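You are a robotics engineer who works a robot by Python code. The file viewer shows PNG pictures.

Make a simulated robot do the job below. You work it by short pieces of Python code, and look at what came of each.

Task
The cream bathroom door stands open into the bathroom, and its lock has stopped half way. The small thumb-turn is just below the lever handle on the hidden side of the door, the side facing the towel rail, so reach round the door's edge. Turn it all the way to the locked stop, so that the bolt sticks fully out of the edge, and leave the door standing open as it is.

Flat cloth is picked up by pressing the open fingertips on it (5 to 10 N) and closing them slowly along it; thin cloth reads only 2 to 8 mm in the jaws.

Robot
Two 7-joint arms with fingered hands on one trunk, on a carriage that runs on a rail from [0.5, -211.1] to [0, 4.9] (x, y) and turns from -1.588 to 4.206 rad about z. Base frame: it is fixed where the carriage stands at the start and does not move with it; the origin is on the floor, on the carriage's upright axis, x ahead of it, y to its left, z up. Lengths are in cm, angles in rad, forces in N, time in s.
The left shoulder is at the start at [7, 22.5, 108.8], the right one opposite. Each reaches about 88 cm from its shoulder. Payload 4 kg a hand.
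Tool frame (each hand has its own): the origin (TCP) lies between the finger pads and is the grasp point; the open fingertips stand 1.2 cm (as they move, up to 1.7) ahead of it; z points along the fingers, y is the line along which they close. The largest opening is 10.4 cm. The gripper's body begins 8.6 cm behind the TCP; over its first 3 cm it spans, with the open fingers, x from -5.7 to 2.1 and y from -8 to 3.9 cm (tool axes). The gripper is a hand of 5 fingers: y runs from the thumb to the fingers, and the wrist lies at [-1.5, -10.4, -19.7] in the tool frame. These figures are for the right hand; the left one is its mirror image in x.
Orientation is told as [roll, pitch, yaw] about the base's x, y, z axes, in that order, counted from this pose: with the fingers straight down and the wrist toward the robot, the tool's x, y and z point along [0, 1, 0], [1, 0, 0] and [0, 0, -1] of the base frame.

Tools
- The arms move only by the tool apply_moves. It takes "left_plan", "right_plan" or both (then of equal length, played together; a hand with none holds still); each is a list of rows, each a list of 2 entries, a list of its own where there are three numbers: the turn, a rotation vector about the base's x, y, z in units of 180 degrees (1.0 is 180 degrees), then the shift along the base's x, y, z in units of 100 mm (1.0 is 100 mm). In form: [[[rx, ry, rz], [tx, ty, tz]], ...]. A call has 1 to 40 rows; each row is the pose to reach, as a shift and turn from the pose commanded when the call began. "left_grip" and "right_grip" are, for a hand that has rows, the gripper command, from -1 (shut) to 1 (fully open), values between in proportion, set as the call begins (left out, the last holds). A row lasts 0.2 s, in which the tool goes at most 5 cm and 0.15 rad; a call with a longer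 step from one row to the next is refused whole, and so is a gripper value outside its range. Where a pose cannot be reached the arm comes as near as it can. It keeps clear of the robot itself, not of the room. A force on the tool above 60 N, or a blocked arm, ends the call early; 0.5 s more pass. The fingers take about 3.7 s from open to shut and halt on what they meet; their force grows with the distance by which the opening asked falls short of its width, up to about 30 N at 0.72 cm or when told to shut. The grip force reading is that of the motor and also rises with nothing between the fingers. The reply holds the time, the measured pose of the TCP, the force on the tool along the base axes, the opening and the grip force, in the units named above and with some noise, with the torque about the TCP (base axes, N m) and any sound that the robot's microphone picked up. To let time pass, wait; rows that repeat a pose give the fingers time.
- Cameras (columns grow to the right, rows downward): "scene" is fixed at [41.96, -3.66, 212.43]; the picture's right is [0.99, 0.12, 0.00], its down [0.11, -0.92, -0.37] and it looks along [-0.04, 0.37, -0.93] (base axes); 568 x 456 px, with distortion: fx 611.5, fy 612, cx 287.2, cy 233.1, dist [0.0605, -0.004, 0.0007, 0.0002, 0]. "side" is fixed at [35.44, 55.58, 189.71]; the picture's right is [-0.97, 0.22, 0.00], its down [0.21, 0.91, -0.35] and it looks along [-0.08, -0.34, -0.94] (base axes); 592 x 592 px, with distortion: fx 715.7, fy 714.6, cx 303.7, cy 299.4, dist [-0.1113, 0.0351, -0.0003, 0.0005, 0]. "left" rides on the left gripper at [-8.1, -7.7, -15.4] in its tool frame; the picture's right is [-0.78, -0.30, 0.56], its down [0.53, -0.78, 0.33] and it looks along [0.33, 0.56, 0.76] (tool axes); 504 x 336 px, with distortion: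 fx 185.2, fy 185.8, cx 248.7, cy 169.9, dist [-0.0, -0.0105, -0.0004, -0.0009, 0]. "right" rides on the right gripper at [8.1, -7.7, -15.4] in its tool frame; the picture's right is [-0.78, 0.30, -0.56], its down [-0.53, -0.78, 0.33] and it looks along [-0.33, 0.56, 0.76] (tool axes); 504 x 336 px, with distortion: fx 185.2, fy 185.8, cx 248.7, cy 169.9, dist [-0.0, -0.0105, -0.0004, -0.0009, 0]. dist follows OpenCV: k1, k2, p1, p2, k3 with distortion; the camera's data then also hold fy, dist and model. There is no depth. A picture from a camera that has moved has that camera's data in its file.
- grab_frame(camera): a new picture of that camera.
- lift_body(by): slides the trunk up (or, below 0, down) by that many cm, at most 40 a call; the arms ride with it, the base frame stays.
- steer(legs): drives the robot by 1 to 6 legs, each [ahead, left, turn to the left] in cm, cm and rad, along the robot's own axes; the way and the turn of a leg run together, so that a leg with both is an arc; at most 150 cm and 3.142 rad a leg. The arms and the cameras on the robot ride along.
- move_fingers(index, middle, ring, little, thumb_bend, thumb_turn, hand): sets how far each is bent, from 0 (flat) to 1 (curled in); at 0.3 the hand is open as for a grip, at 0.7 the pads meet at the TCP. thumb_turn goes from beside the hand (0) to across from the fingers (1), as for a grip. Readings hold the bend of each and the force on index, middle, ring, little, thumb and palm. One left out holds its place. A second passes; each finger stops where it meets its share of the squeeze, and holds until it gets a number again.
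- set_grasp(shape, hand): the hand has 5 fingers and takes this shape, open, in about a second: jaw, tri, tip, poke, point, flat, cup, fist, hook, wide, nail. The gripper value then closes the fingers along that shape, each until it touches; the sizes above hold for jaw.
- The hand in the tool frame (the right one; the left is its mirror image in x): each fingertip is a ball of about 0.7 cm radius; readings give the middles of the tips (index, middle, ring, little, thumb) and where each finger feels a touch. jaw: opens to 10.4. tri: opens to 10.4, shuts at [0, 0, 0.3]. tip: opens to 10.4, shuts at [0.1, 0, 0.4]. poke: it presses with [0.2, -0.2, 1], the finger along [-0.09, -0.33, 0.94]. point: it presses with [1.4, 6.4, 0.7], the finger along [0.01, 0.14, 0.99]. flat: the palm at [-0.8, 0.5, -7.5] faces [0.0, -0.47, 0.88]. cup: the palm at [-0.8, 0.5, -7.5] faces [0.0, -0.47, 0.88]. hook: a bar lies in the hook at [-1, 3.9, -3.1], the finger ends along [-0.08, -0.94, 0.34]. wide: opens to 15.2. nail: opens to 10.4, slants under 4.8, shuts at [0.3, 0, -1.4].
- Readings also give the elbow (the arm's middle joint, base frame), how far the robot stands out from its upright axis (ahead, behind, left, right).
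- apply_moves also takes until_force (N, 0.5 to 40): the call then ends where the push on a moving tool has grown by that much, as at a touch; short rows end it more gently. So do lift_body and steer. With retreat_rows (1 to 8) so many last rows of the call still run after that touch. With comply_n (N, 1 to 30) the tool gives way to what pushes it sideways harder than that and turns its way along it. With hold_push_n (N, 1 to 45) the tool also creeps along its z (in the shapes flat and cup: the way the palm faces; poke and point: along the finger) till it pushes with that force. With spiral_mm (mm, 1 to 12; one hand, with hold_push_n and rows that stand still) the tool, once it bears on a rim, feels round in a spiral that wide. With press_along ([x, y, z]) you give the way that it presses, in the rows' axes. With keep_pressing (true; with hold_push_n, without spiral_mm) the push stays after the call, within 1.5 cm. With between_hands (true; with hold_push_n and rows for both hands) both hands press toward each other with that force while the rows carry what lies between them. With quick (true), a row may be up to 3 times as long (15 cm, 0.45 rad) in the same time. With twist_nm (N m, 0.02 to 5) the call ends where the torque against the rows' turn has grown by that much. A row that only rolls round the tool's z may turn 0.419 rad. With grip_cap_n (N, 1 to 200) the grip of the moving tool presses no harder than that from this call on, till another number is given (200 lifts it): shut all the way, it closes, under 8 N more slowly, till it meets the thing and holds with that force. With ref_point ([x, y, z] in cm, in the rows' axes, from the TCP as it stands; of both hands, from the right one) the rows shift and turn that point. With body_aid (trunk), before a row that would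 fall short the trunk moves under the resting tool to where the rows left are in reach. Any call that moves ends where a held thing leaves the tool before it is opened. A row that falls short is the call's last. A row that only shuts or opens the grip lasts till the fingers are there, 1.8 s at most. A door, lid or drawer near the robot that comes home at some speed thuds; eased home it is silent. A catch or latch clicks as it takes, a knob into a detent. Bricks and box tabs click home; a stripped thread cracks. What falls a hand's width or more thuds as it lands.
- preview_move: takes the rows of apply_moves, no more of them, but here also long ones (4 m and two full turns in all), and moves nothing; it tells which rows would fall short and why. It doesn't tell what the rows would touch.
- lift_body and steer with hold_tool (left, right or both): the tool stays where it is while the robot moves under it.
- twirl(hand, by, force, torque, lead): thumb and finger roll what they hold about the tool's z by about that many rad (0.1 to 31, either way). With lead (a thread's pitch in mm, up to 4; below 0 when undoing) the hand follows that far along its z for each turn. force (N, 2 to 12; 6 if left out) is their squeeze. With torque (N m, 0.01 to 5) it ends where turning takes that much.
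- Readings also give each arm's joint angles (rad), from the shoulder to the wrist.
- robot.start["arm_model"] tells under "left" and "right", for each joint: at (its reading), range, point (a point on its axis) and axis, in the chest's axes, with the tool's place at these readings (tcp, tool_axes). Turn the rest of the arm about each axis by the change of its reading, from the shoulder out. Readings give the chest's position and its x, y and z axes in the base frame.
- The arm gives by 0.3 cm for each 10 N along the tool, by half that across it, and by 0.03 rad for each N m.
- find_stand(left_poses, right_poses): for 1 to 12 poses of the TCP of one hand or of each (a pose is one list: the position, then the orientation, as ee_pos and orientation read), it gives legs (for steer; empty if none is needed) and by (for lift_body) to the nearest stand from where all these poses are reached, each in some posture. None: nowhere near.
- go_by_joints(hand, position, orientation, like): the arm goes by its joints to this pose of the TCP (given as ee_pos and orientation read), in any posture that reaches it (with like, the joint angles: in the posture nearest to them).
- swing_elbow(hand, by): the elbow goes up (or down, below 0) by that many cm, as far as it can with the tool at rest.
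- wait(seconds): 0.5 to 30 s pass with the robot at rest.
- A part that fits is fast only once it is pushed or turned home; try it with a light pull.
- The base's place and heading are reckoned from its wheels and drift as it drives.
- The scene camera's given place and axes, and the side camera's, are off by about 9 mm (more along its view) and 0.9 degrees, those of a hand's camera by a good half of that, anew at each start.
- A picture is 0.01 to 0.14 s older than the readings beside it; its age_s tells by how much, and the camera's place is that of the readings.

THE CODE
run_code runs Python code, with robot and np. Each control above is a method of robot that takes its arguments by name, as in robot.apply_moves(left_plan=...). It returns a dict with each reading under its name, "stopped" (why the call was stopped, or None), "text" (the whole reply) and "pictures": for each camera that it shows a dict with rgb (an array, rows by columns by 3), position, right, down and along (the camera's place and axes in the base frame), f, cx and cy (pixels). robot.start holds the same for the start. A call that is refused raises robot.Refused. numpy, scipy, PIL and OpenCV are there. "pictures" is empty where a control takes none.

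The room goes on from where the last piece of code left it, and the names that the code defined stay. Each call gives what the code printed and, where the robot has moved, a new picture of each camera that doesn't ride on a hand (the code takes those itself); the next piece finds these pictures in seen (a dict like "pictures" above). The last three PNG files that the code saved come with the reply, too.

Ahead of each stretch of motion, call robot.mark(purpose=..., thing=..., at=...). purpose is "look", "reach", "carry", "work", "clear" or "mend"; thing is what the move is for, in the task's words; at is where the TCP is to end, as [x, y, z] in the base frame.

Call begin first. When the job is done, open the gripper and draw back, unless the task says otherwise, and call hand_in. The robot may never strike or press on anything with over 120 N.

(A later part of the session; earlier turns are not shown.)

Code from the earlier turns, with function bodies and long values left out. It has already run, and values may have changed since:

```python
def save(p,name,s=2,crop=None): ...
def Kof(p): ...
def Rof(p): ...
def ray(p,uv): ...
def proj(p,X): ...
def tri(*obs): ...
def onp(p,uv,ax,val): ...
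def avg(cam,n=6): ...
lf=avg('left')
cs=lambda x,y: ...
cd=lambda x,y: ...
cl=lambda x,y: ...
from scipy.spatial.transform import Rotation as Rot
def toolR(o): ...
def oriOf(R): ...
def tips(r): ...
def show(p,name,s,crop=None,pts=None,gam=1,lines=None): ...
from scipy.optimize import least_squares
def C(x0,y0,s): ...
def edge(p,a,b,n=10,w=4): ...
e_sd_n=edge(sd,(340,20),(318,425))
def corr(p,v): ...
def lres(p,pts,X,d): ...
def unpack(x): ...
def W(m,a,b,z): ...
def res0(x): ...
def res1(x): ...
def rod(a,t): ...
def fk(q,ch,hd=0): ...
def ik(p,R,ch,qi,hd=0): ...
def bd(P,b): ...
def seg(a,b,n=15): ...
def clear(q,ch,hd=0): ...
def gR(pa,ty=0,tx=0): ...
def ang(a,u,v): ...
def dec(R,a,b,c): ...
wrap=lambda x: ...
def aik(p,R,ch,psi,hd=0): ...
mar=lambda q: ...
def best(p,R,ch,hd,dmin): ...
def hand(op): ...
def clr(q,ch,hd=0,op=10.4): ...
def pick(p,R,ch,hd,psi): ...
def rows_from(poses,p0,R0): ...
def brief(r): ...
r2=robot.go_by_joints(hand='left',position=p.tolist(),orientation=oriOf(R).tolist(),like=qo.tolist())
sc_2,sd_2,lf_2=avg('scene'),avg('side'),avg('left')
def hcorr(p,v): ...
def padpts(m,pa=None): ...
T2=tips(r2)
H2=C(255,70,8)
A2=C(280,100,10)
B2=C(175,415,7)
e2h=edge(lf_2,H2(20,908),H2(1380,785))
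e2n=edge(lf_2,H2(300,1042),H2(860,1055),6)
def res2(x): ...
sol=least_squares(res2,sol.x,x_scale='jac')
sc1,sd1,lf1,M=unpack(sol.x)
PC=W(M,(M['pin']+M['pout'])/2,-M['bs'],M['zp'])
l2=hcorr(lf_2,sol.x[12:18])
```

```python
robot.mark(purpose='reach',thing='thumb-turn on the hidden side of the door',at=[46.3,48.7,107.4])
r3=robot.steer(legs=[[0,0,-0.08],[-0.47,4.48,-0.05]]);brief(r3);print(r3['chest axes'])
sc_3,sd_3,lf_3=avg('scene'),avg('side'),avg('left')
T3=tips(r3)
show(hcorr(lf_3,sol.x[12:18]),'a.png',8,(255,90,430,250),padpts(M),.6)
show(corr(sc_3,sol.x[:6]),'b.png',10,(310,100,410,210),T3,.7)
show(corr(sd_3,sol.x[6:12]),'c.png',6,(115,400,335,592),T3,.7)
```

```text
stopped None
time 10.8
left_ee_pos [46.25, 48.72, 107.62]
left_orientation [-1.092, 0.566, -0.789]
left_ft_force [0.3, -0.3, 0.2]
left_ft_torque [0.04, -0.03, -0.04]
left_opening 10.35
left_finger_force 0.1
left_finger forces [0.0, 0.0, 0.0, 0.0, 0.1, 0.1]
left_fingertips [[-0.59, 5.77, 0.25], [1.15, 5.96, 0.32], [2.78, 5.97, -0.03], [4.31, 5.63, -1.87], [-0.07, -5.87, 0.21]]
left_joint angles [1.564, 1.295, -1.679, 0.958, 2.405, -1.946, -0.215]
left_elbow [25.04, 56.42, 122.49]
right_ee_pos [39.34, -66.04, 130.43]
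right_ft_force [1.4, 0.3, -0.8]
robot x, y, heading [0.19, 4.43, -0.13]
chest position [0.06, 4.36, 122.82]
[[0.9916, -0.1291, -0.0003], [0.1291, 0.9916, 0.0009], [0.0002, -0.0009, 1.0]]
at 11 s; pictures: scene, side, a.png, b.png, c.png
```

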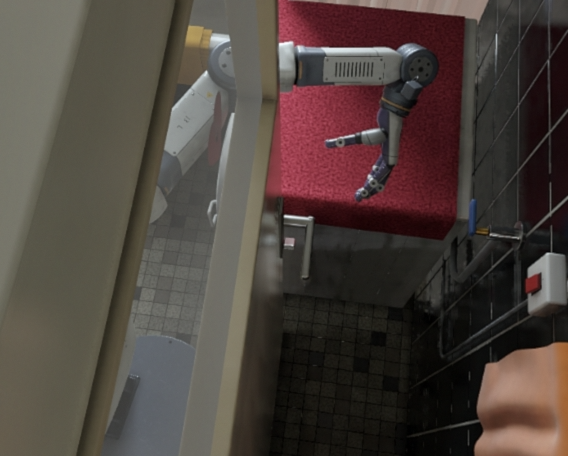

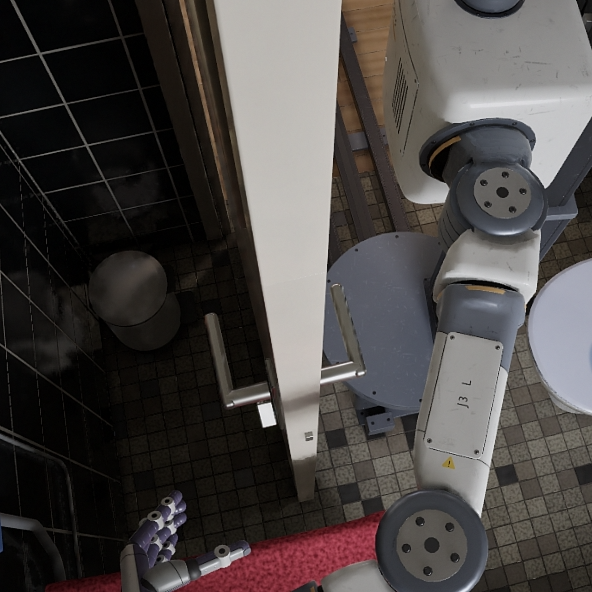

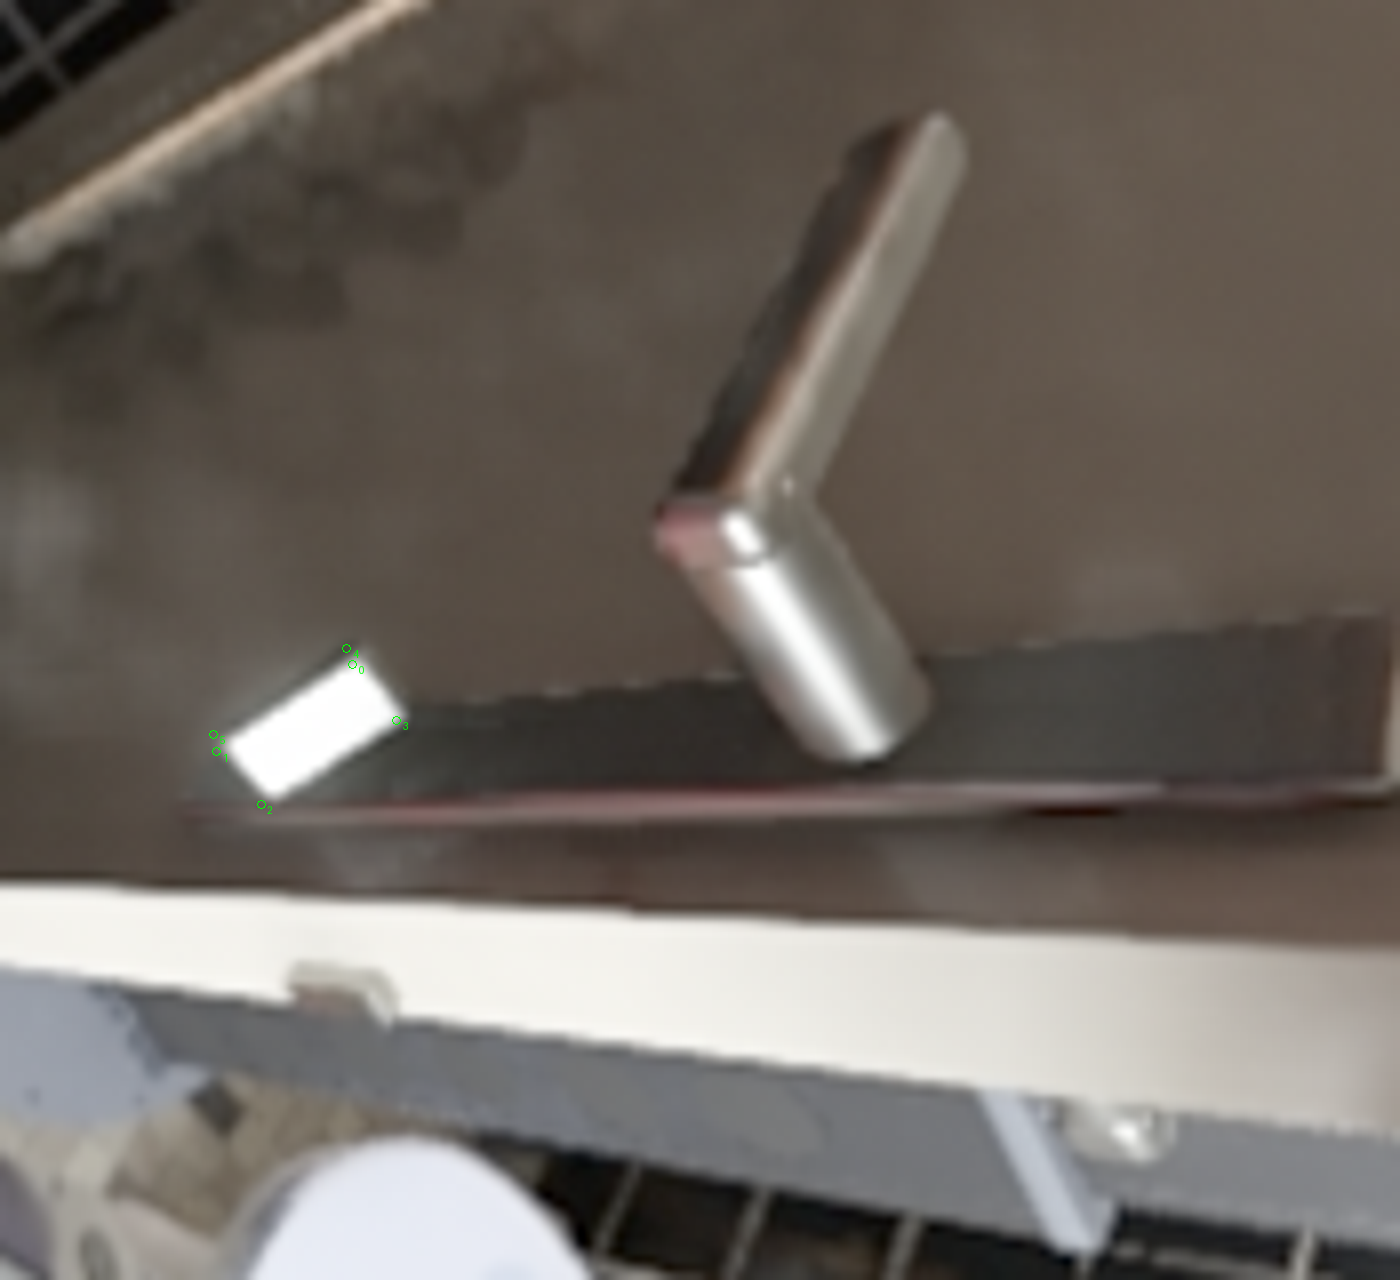

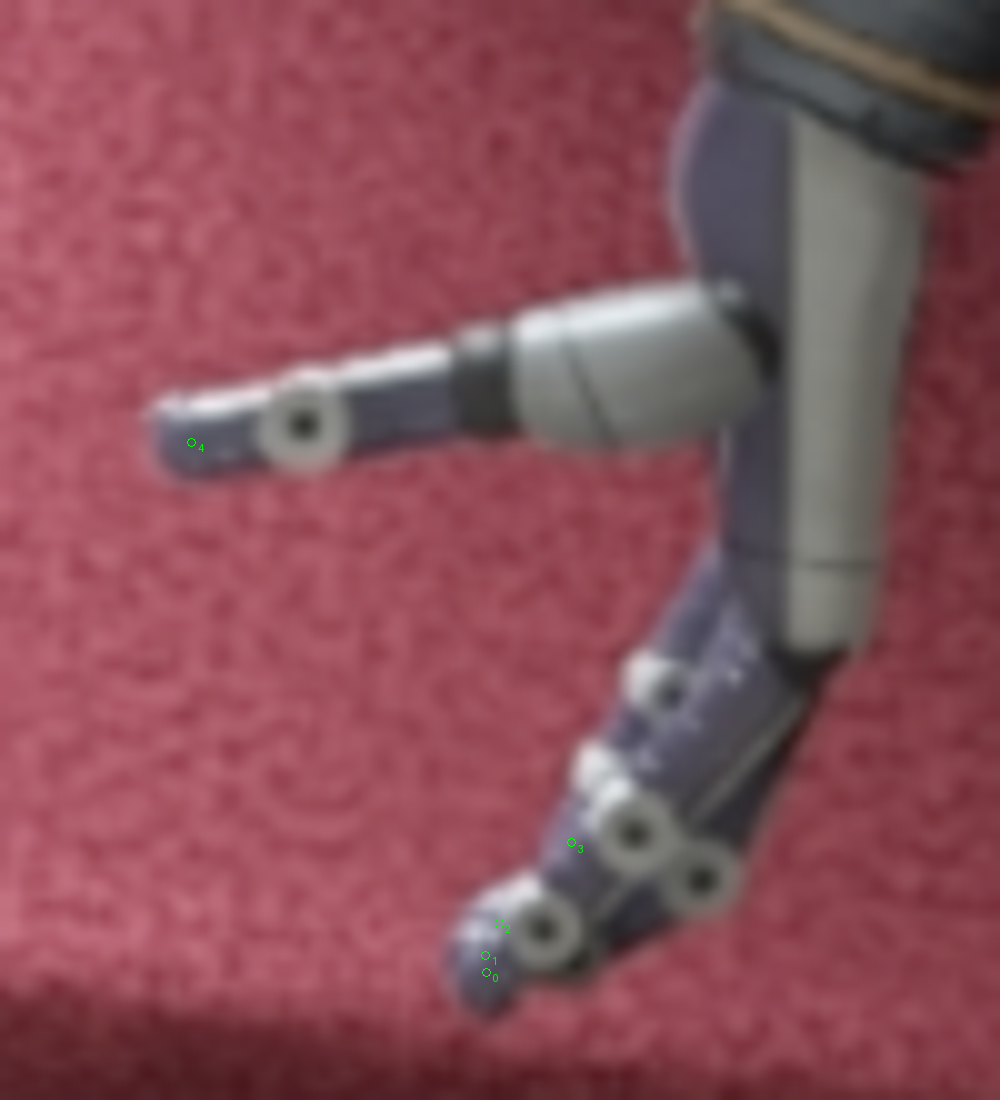

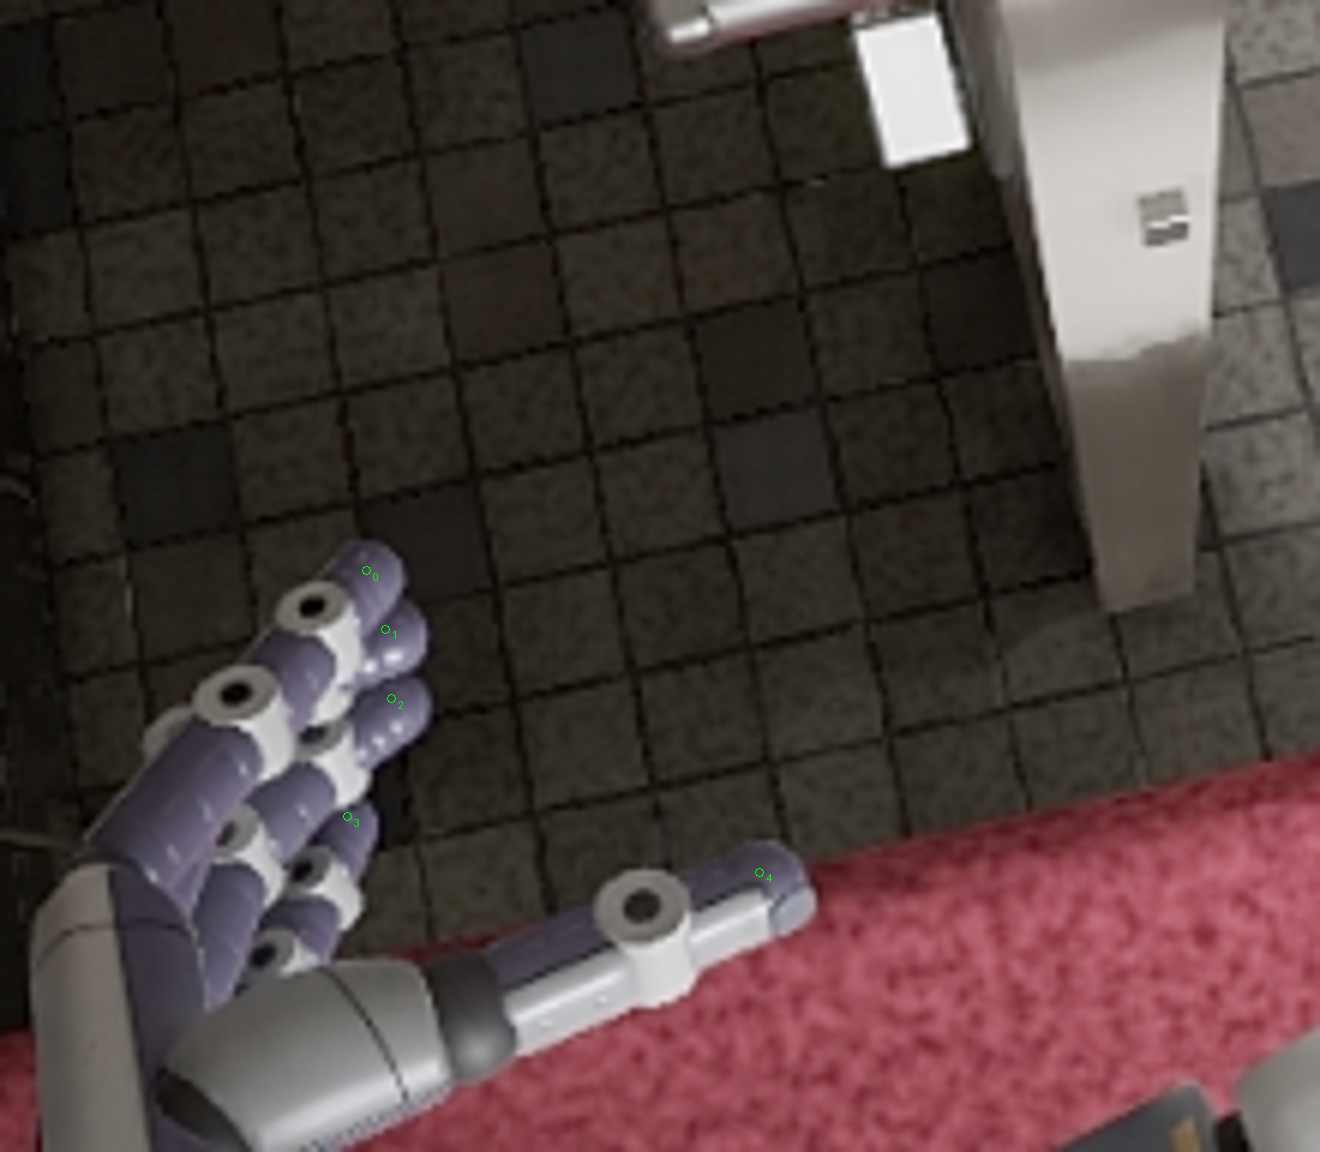

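```python
chB=np.array(r3['chest position']);HD=-.1295
ax=np.array([np.cos(M['yaw']),np.sin(M['yaw']),0]);PC=PC+[0,0,.1]
PIN=np.array([.25,0,.35])
def pose(r): return np.array(r['left_ee_pos']),toolR(r['left_orientation'])
def interp(p0,R0,p1,R1,n):
    rv=Rot.from_matrix(R1@R0.T).as_rotvec();o=[]
    for t in np.linspace(0,1,n+1)[1:]:
        s=t*t*(3-2*t);o.append((p0+s*(p1-p0),Rot.from_rotvec(s*rv).as_matrix()@R0))
    return o
RG=gR(.76,-.15,-.22);pPre=PC+3.2*ax-RG@PIN
p3,R3=pose(r3);ps=interp(p3,R3,pPre,RG,13)
q=np.array(r3['left_joint angles'])
for i,(p,R) in enumerate(ps):
    q,e=ik(p,R,chB,q,HD);print(q.round(2),round(e,2),clr(q,chB,HD,max(3.5,10.4-.56*i)))
rows=rows_from(ps,p3,R3)
print(robot.preview_move(left_plan=rows)['text']);print((pPre+np.array(r3['left_fingertips'])@RG.T).round(1))
```

```text
[ 1.56  1.3  -1.68  0.97  2.4  -1.95 -0.21] 0.0 {'door': 13.2, 'lev': 10.8, 'wm': 15.1, 'valve': 14.2, 'switch': 26.5, 'pad': 12.9, 'arm-door': 7.5}
[ 1.55  1.3  -1.69  0.99  2.41 -1.94 -0.2 ] 0.0 {'door': 12.6, 'lev': 10.3, 'wm': 14.7, 'valve': 14.3, 'switch': 26.4, 'pad': 12.2, 'arm-door': 7.5}
[ 1.54  1.3  -1.69  1.02  2.42 -1.93 -0.18] 0.0 {'door': 11.7, 'lev': 9.7, 'wm': 14.1, 'valve': 14.2, 'switch': 25.9, 'pad': 11.1, 'arm-door': 7.5}
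[ 1.52  1.29 -1.71  1.06  2.43 -1.91 -0.16] 0.0 {'door': 10.5, 'lev': 9.2, 'wm': 13.4, 'valve': 14.1, 'switch': 25.3, 'pad': 9.8, 'arm-door': 7.4}
[ 1.5   1.29 -1.72  1.1   2.44 -1.9  -0.14] 0.0 {'door': 9.3, 'lev': 8.8, 'wm': 12.9, 'valve': 14.0, 'switch': 24.8, 'pad': 8.4, 'arm-door': 7.3}
[ 1.47  1.27 -1.73  1.14  2.45 -1.88 -0.11] 0.0 {'door': 7.9, 'lev': 8.5, 'wm': 12.5, 'valve': 12.5, 'switch': 24.3, 'pad': 7.0, 'arm-door': 7.1}
[ 1.45  1.26 -1.75  1.17  2.47 -1.86 -0.09] 0.0 {'door': 6.7, 'lev': 7.5, 'wm': 12.4, 'valve': 10.9, 'switch': 23.0, 'pad': 5.8, 'arm-door': 6.8}
[ 1.43  1.24 -1.76  1.2   2.48 -1.85 -0.07] 0.0 {'door': 5.6, 'lev': 6.9, 'wm': 11.9, 'valve': 9.6, 'switch': 21.6, 'pad': 4.7, 'arm-door': 6.4}
[ 1.4   1.22 -1.78  1.22  2.49 -1.83 -0.06] 0.0 {'door': 4.7, 'lev': 6.8, 'wm': 11.5, 'valve': 8.7, 'switch': 20.5, 'pad': 3.8, 'arm-door': 6.0}
[ 1.38  1.2  -1.79  1.24  2.5  -1.82 -0.04] 0.0 {'door': 4.2, 'lev': 7.0, 'wm': 11.4, 'valve': 8.1, 'switch': 19.5, 'pad': 2.8, 'arm-door': 5.6}
[ 1.37  1.18 -1.79  1.25  2.51 -1.82 -0.03] 0.0 {'door': 4.0, 'lev': 7.1, 'wm': 11.4, 'valve': 7.9, 'switch': 18.7, 'pad': 1.7, 'arm-door': 5.2}
[ 1.36  1.17 -1.8   1.26  2.51 -1.81 -0.03] 0.0 {'door': 3.9, 'lev': 7.3, 'wm': 11.5, 'valve': 7.7, 'switch': 18.3, 'pad': 1.2, 'arm-door': 5.0}
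[ 1.35  1.17 -1.8   1.26  2.51 -1.81 -0.02] 0.0 {'door': 3.9, 'lev': 7.5, 'wm': 11.5, 'valve': 7.7, 'switch': 18.1, 'pad': 1.1, 'arm-door': 4.9}
every row is in reach
left fingertips at the last pose, as now bent (base frame): [[42.1, 31.7, 94.9], [41.8, 32.8, 93.6], [41.9, 34.0, 92.3], [43.4, 35.7, 91.5], [39.4, 40.1, 102.6]]
[[ 42.2  31.7  95. ]
 [ 41.9  32.7  93.6]
 [ 41.9  33.9  92.4]
 [ 43.4  35.7  91.7]
 [ 39.4  40.  102.7]]
at 11 s; pictures: scene, side
```

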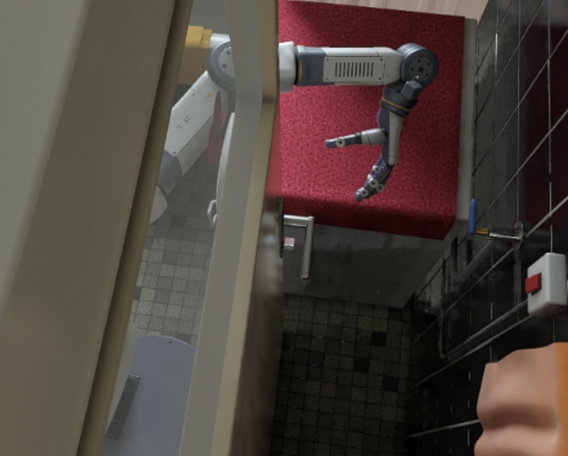

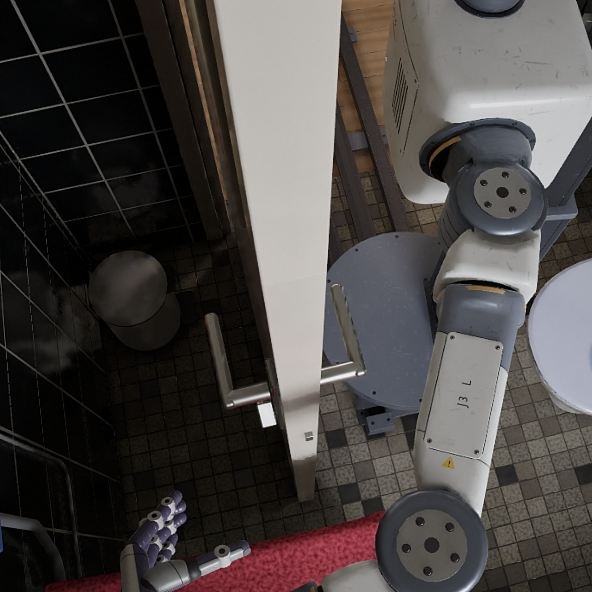

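```python
robot.mark(purpose='reach',thing='thumb-turn on the hidden side of the door',at=pPre.tolist())
robot.set_grasp(shape='tri',hand='left')
r4=robot.apply_moves(left_plan=rows,left_grip=-0.42);brief(r4)
sc_4,sd_4,lf_4=avg('scene'),avg('side'),avg('left')
T4=tips(r4);print(T4.round(2),clr(np.array(r4['left_joint angles']),np.array(r4['chest position']),HD,3))
show(hcorr(lf_4,sol.x[12:18]),'a.png',8,(190,140,370,290),np.vstack([padpts(M),T4]),.6)
show(corr(sc_4,sol.x[:6]),'b.png',12,(265,195,365,290),np.vstack([padpts(M),T4]),.7)
show(corr(sd_4,sol.x[6:12]),'c.png',8,(175,350,335,480),np.vstack([padpts(M),T4]),.7)
```

```text
stopped None
time 14.6
left_ee_pos [40.94, 36.3, 98.6]
left_orientation [-1.513, 0.767, -1.235]
left_ft_force [0.1, 0.6, -1.3]
left_ft_torque [-0.01, 0.05, 0.01]
left_opening 2.93
left_finger_force 0.0
left_finger forces [0.1, 0.0, 0.1, 0.0, 0.0, 0.0]
left_fingertips [[-0.89, 2.24, 0.44], [0.94, 2.16, 0.34], [2.49, -0.7, -5.5], [3.6, -0.88, -6.22], [-0.01, -2.3, 0.26]]
left_joint angles [1.347, 1.166, -1.798, 1.251, 2.517, -1.81, -0.024]
left_elbow [28.45, 54.23, 118.67]
right_ee_pos [39.28, -65.94, 130.4]
right_ft_force [1.1, -0.1, -0.5]
robot x, y, heading [0.19, 4.44, -0.13]
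chest position [-0.08, 4.52, 122.81]
* left joints allow a turn about the tool's z of [0.698, -1.745]
[[ 41.21  34.05  97.67]
 [ 40.96  35.37  96.41]
 [ 45.6   40.05  97.52]
 [ 46.05  41.13  96.88]
 [ 40.15  37.78 100.19]] {'door': 3.9, 'lev': 7.7, 'wm': 11.3, 'valve': 7.8, 'switch': 18.3, 'pad': 1.1, 'arm-door': 5.0}
at 15 s; pictures: scene, side, a.png, b.png, c.png
```

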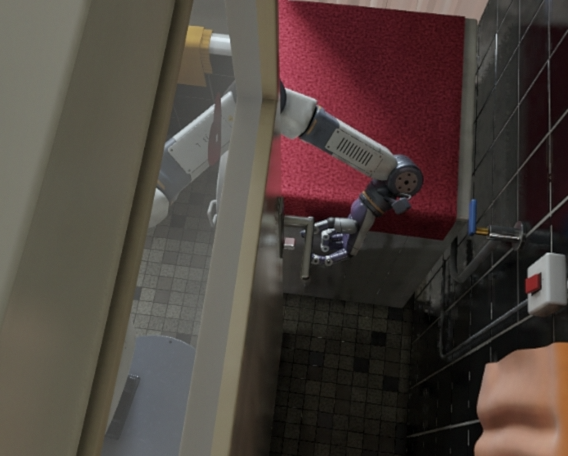

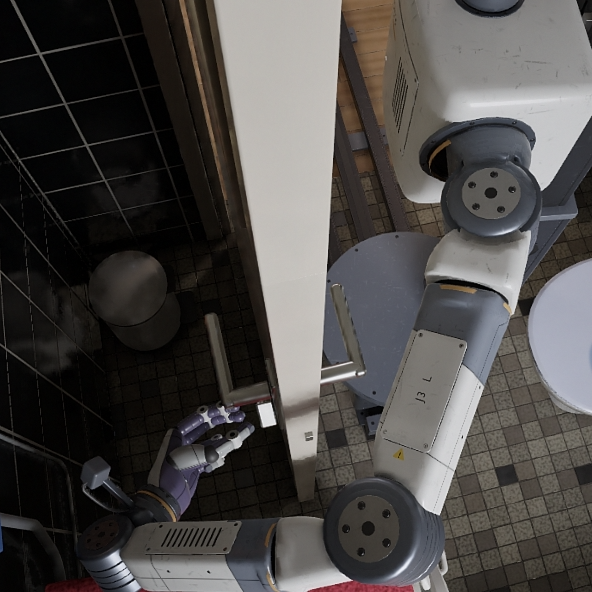

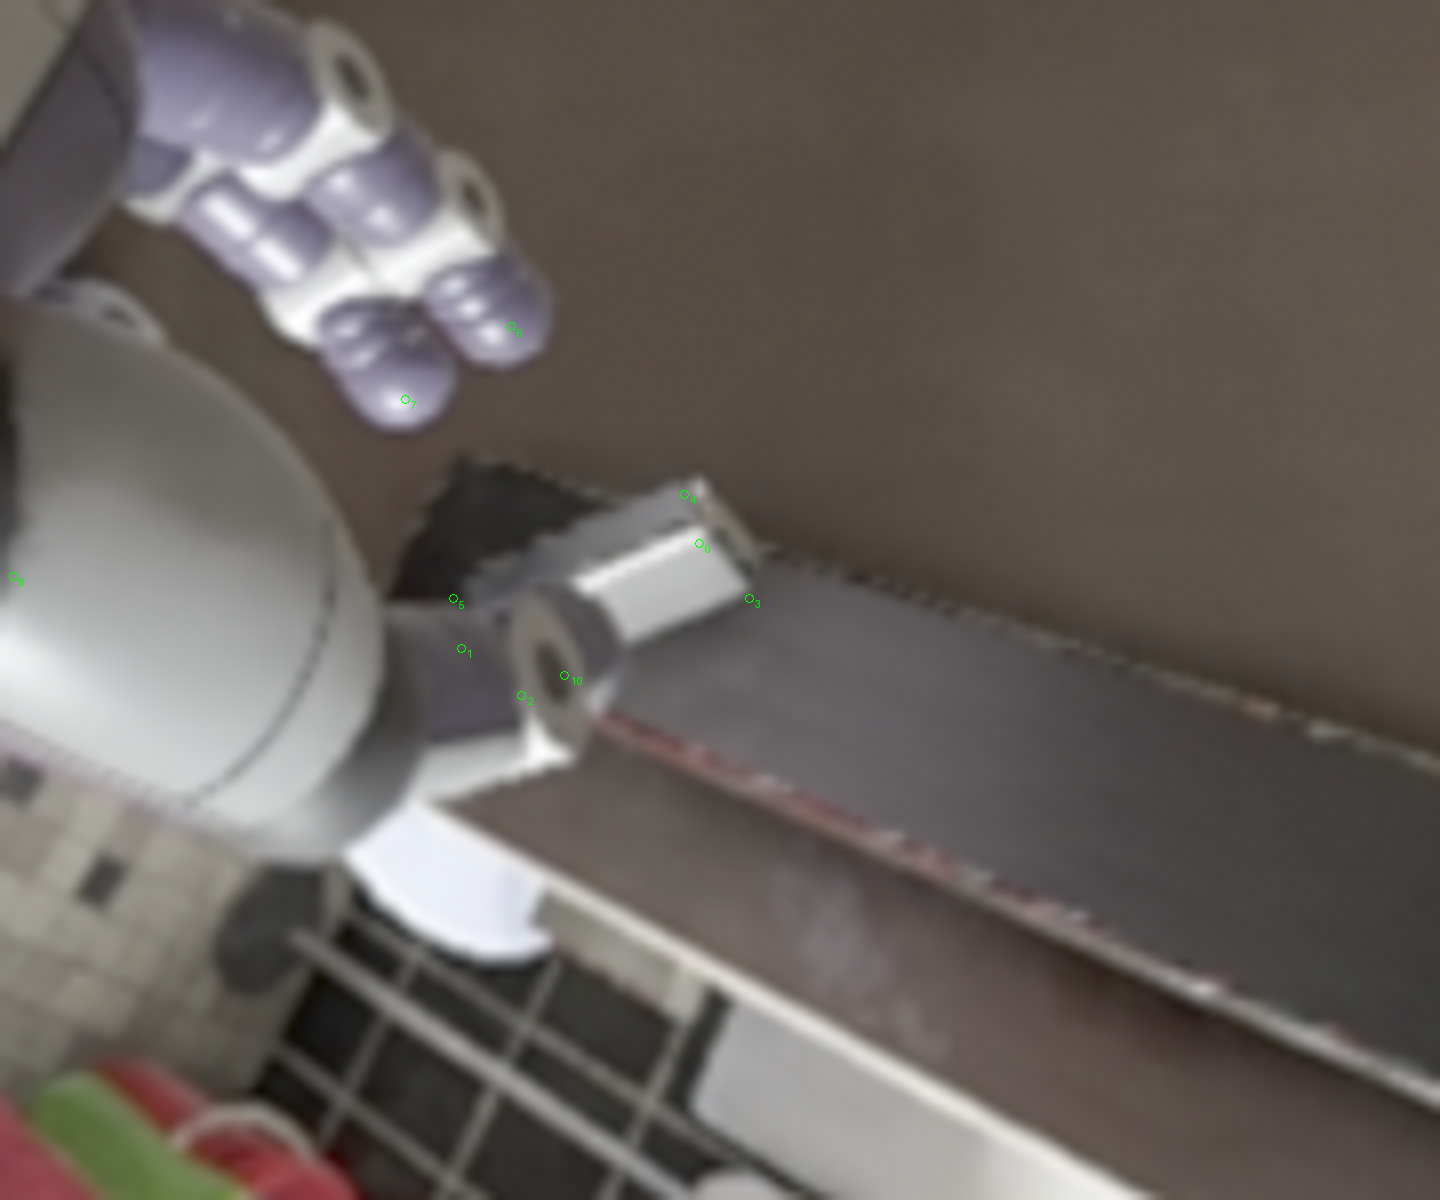

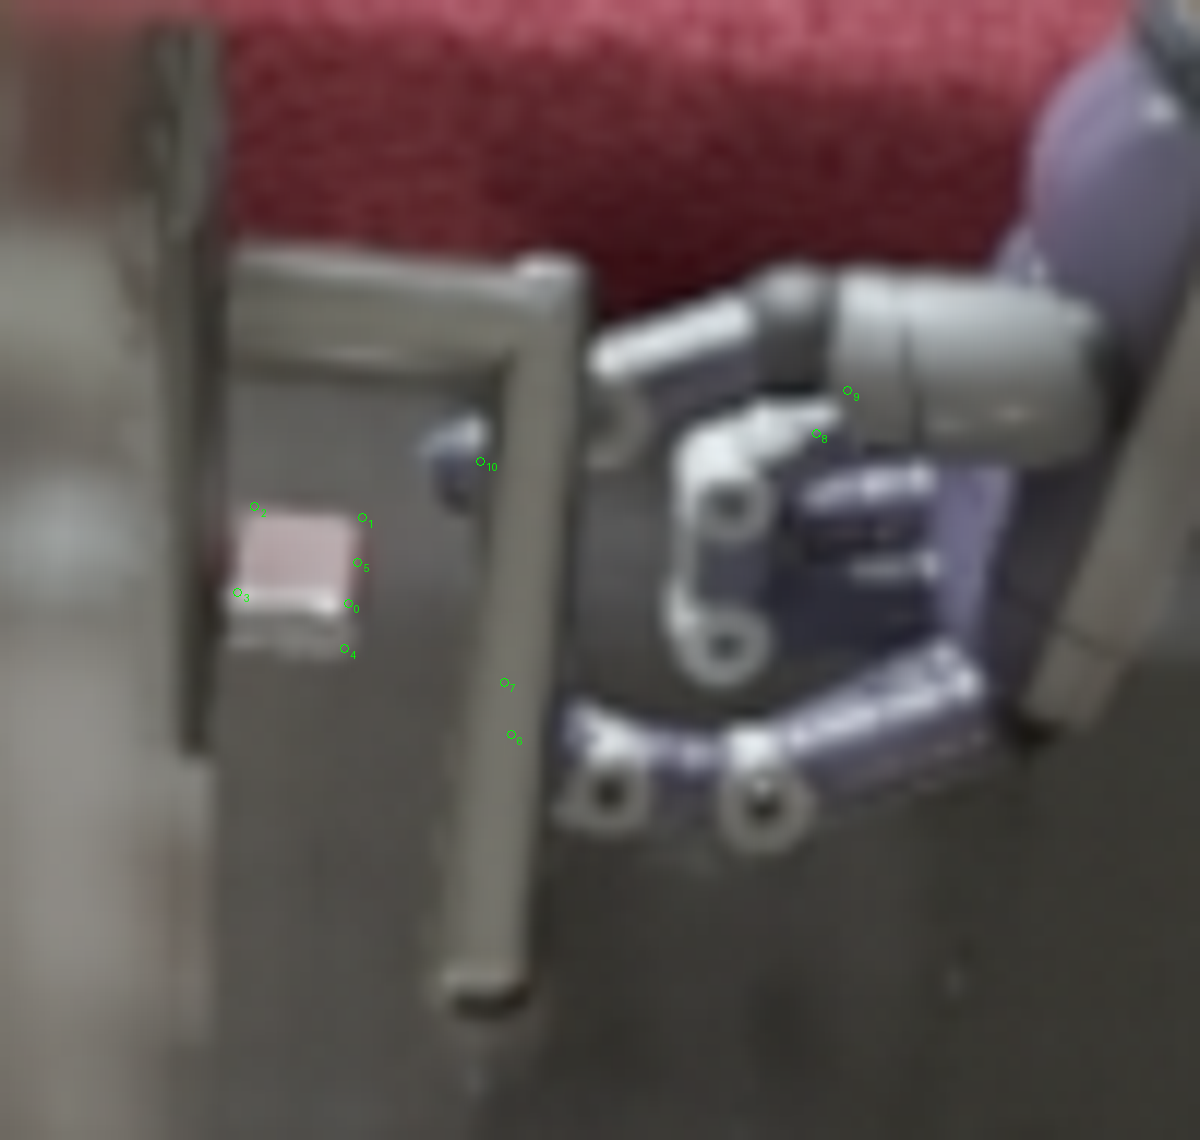

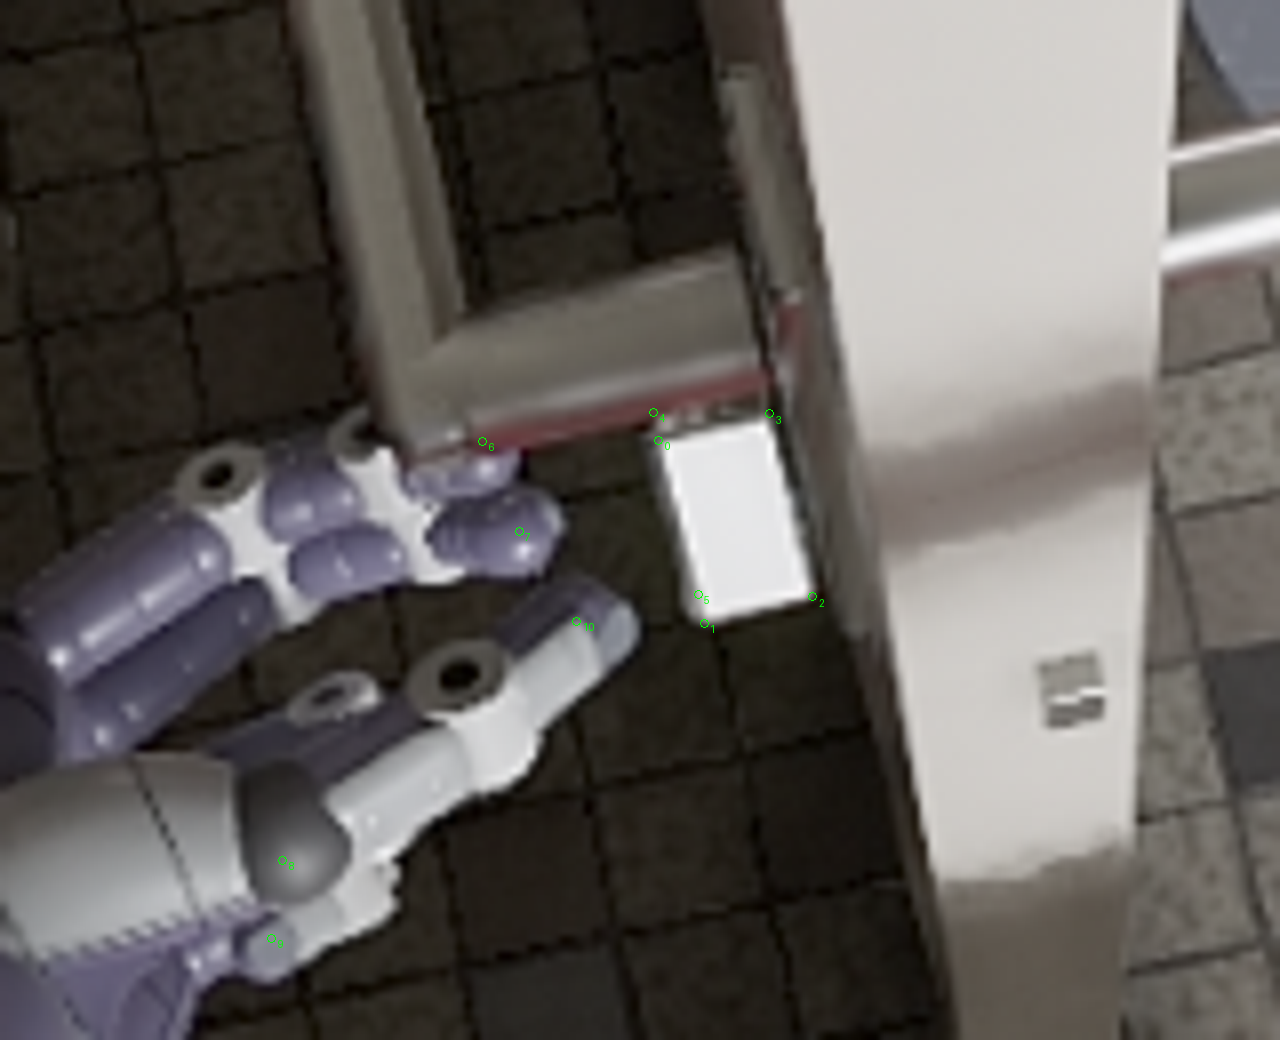

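```python
H3=C(255,90,8);H4=C(190,140,8);A4=C(265,195,12);B4=C(175,350,8);B3=C(115,400,6);A3=C(310,100,10)
def res3(x):
    dr=x[-3:];x=x[:-3];a,b,l,m=unpack(x);r=list(res2(x))+list(dr/[.3,.3,.1])
    def pt(p,X,uv,s): r.extend((proj(p,X)[0]-uv)/s)
    l3=hcorr(lf_3,x[12:18]);l4=hcorr(lf_4,x[12:18]);pp=padpts(m)+dr
    for X,uv in zip(pp,((362,658),(222,744),(271,800),(407,712))):pt(l3,X,H3(*uv),.6)
    for i,uv in((0,(706,528)),(3,(752,584)),(4,(698,478))):pt(l4,pp[i],H4(*uv),.6)
    pt(l4,T4[0],H4(500,315),.6);pt(l4,T4[1],H4(399,379),.6)
    pt(b,T4[1]-dr,B4(518,531),.6);pt(b,T4[4]-dr,B4(582,622),.8);pt(b,T4[0]-dr,B4(478,448),.8);pt(a,T4[4]-dr,A4(478,466),.7)
    pt(b,T3[0]-dr,B3(367,577),.8);pt(b,T3[4]-dr,B3(765,882),.8);pt(a,T3[0]-dr,A3(487,975),.6);pt(a,T3[4]-dr,A3(192,438),.6)
    return np.array(r)
s3=least_squares(res3,np.r_[sol.x,0,0,0],x_scale='jac');X=s3.x[:-3];DR=s3.x[-3:];sc1,sd1,lf1,M=unpack(X)
print(s3.cost,DR.round(2),X[:18].round(3),{k:round(float(v),3) for k,v in M.items()})
PC=W(M,(M['pin']+M['pout'])/2,-M['bs'],M['zp'])+DR;ax=np.array([np.cos(M['yaw']),np.sin(M['yaw']),0]);print(PC)
PIN=np.array([0,-.04,.33]);p4,R4=pose(r4)
PG=PC+.08*ax;pG=PG-RG@PIN
for nm,pa1,ty1 in(('A',1.8,-.15),('A2',1.8,-.3),('B',-.2,.4)):
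    ps=[(pG,RG)]+[(PG-R@PIN,R) for R in[gR(.76+s*(pa1-.76),-.15+s*(ty1+.15),-.22) for s in np.linspace(0,1,9)[1:]]]
    print(nm,robot.preview_move(left_plan=rows_from(ps,pPre,RG))['text'][:300])
    q=np.array(r4['left_joint angles'])
    for p,R in ps[::2]:
        q,e=ik(p,R,chB,q,HD);print(q.round(2),round(e,2),clr(q,chB,HD,.8))
```

```text
42.632242064194 [ 0.05 -0.13  0.1 ] [ 0.261 -0.844 -0.64  -0.017 -0.004  0.015  0.508 -0.108 -0.508 -0.007
 -0.006  0.008 -0.271  0.219 -0.374  0.01   0.     0.003] {'xc': 33.393, 'ye': 39.905, 'yaw': 0.024, 'th': 3.881, 'bs': 3.869, 'zl': 110.24, 'lo': 7.58, 'll': 10.317, 'zp': 98.292, 'pa': 0.751, 'pl': 1.861, 'pin': 2.951, 'pout': 4.749, 'pw': 1.625, 'pt': 0.568, 'ztop': 116.904, 'zbot': 93.583, 'd6': 3.747, 'dc': 1.542, 'zb': 99.825, 'bo': 0.615}
[37.38964096 35.99714255 98.38916415]
A every row is in reach
left fingertips at the last pose, as now bent (base frame): [[38.0, 35.8, 95.9], [37.7, 37.5, 96.3], [42.5, 39.0, 100.9], [42.9, 40.1, 101.4], [37.0, 35.5, 100.4]]
[ 1.34  1.26 -1.81  1.4   2.5  -1.75 -0.01] 0.0 {'door': 1.0, 'lev': 7.0, 'wm': 11.4, 'valve': 10.8, 'switch': 20.8, 'pad': -0.8, 'arm-door': 6.9}
[ 1.43  1.27 -1.82  1.49  2.32 -1.73  0.23] 0.0 {'door': 1.1, 'lev': 5.6, 'wm': 11.5, 'valve': 10.6, 'switch': 19.1, 'pad': -0.8, 'arm-door': 7.1}
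[ 1.5   1.26 -1.83  1.57  2.16 -1.75  0.47] 0.0 {'door': 1.1, 'lev': 4.5, 'wm': 11.6, 'valve': 10.9, 'switch': 17.9, 'pad': -0.8, 'arm-door': 6.8}
[ 1.56  1.23 -1.86  1.64  2.02 -1.81  0.7 ] 0.0 {'door': 1.1, 'lev': 3.9, 'wm': 10.9, 'valve': 11.2, 'switch': 16.9, 'pad': -0.8, 'arm-door': 5.3}
[ 1.61  1.17 -1.89  1.69  1.91 -1.88  0.91] 0.0 {'door': 1.1, 'lev': 3.7, 'wm': 11.0, 'valve': 11.7, 'switch': 15.1, 'pad': -0.8, 'arm-door': 3.8}
A2 every row is in reach
left fingertips at the last pose, as now bent (base frame): [[38.1, 35.9, 96.0], [37.5, 37.5, 96.3], [41.9, 39.7, 101.1], [42.2, 40.8, 101.6], [37.0, 35.4, 100.4]]
[ 1.34  1.26 -1.81  1.4   2.5  -1.75 -0.01] 0.0 {'door': 1.0, 'lev': 7.0, 'wm': 11.4, 'valve': 10.8, 'switch': 20.8, 'pad': -0.8, 'arm-door': 6.9}
[ 1.42  1.28 -1.82  1.48  2.34 -1.73  0.25] 0.0 {'door': 1.1, 'lev': 5.8, 'wm': 11.2, 'valve': 10.8, 'switch': 19.1, 'pad': -0.8, 'arm-door': 7.2}
[ 1.49  1.28 -1.83  1.56  2.19 -1.74  0.5 ] 0.0 {'door': 1.1, 'lev': 4.7, 'wm': 11.4, 'valve': 11.2, 'switch': 17.8, 'pad': -0.8, 'arm-door': 7.3}
[ 1.56  1.27 -1.85  1.64  2.06 -1.78  0.76] 0.0 {'door': 1.1, 'lev': 3.9, 'wm': 10.7, 'valve': 11.7, 'switch': 16.9, 'pad': -0.8, 'arm-door': 5.9}
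[ 1.61  1.23 -1.88  1.7   1.94 -1.84  1.01] 0.0 {'door': 1.1, 'lev': 3.4, 'wm': 10.8, 'valve': 12.4, 'switch': 16.4, 'pad': -0.8, 'arm-door': 4.5}
B every row is in reach
left fingertips at the last pose, as now bent (base frame): [[37.5, 34.1, 99.7], [38.2, 33.8, 98.1], [43.5, 38.1, 97.7], [44.5, 38.2, 96.9], [37.0, 38.2, 97.7]]
[ 1.34  1.26 -1.81  1.4   2.5  -1.75 -0.01] 0.0 {'door': 1.0, 'lev': 7.0, 'wm': 11.4, 'valve': 10.8, 'switch': 20.8, 'pad': -0.8, 'arm-door': 6.9}
[ 1.29  1.23 -1.77  1.35  2.57 -1.79 -0.27] 0.0 {'door': 1.0, 'lev': 7.4, 'wm': 12.1, 'valve': 10.4, 'switch': 22.6, 'pad': -0.8, 'arm-door': 6.5}
[ 1.23  1.22 -1.73  1.32  2.65 -1.82 -0.53] 0.0 {'door': 1.0, 'lev': 7.7, 'wm': 11.7, 'valve': 10.4, 'switch': 23.3, 'pad': -0.8, 'arm-door': 6.3}
[ 1.18  1.22 -1.69  1.3   2.73 -1.85 -0.78] 0.0 {'door': 1.0, 'lev': 7.4, 'wm': 10.7, 'valve': 10.7, 'switch': 24.1, 'pad': -0.8, 'arm-door': 6.4}
[ 1.12  1.22 -1.65  1.28  2.83 -1.88 -1.03] 0.0 {'door': 1.1, 'lev': 6.3, 'wm': 9.5, 'valve': 11.6, 'switch': 25.4, 'pad': -0.8, 'arm-door': 6.6}
at 15 s; pictures: scene, side
```

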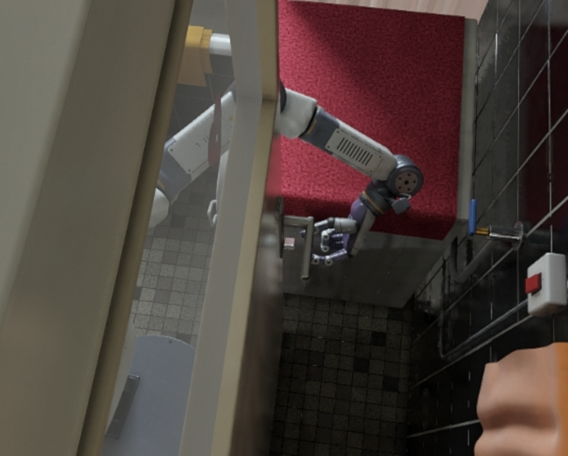

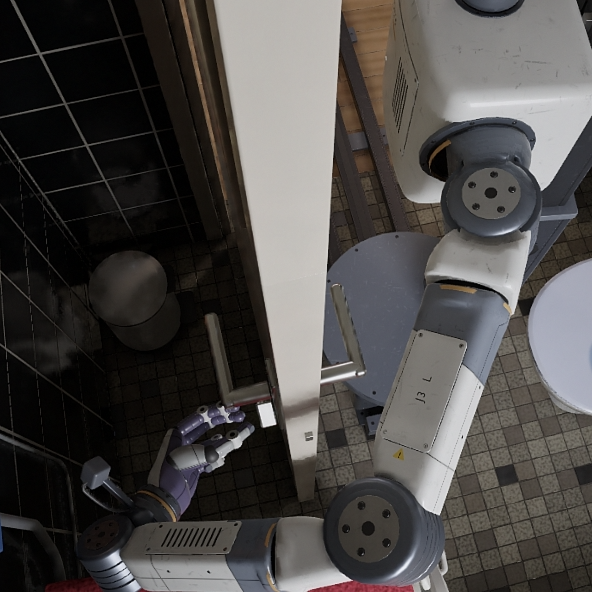

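```python
robot.mark(purpose='reach',thing='thumb-turn',at=pG.tolist())
r5=robot.apply_moves(left_plan=rows_from(interp(p4,R4,pG,R4,7),p4,R4),left_grip=-0.6,until_force=5)
print(r5['stopped'],r5['left_ee_pos'],pG,r5['left_ft_force'],r5['left_finger forces'],tips(r5).round(2))
if r5['stopped'] is None and max(r5['left_finger forces'])<1:
    r5=robot.apply_moves(left_plan=[[[0,0,0],[0,0,0]]]*2,left_grip=-1,grip_cap_n=22)
brief(r5)
def look(r,pa=None):
    a,b,l=avg('scene',4),avg('side',4),avg('left',4);T=tips(r);print(T[[0,1,4]].round(2))
    show(hcorr(l,X[12:18]),'a.png',6,(170,130,390,310),padpts(M,pa)+DR,.6)
    show(corr(a,X[:6]),'b.png',10,(265,195,365,290),padpts(M,pa),.7)
    show(corr(b,X[6:12]),'c.png',8,(200,360,335,470),padpts(M,pa),.7)
    print('door edge shift px',(edge(b,(340,20),(318,425))-e_sd_n)[:,0].round(1))
    return a,b,l
V5=look(r5)
```

```text
None [37.91, 35.76, 98.27] [37.79493353 36.06616379 98.37605572] [0.1, 0.1, 0.0] [0.0, 0.0, 0.0, 0.0, 0.0, 0.1] [[38.08 33.9  97.61]
 [37.77 34.98 96.41]
 [42.64 39.54 97.21]
 [43.02 40.56 96.43]
 [37.19 36.92 99.49]]
stopped None
time 18.5
left_ee_pos [37.77, 35.84, 98.39]
left_orientation [-1.512, 0.77, -1.238]
left_ft_force [0.4, 2.1, 0.8]
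left_ft_torque [0.06, 0.02, -0.03]
left_opening 0.35
left_finger_force 21.9
left_finger forces [12.7, 7.4, 0.0, 0.0, 21.7, 0.0]
left_fingertips [[-0.28, 0.6, 0.38], [1.21, 0.37, 0.16], [2.53, -0.74, -6.24], [3.58, -0.63, -6.89], [-0.06, -1.41, 0.35]]
left_joint angles [1.328, 1.253, -1.791, 1.398, 2.499, -1.749, 0.0]
left_elbow [26.02, 55.95, 119.52]
right_ee_pos [39.33, -66.04, 130.31]
right_ft_force [0.4, -0.1, -0.4]
robot x, y, heading [0.19, 4.43, -0.13]
chest position [-0.17, 4.56, 122.77]
* left_mean force [0.12, 0.35, 0.98]
* left_touch [[-0.37, 0.18, 0.31], [1.1, -0.12, 0.2], None, None, [-0.02, -0.91, 0.37]]
* right_mean force [-0.03, 0.01, 0.19]
* left joints allow a turn about the tool's z of [0.873, -1.745]
[[37.6  35.13 98.16]
 [37.5  36.36 97.26]
 [37.11 36.66 99.4 ]]
door edge shift px [0.4 0.8 0.4 0.8 0.2 0.6 0.2 0.6 0.6 0. ]
at 18 s; pictures: scene, side, a.png, b.png, c.png
```

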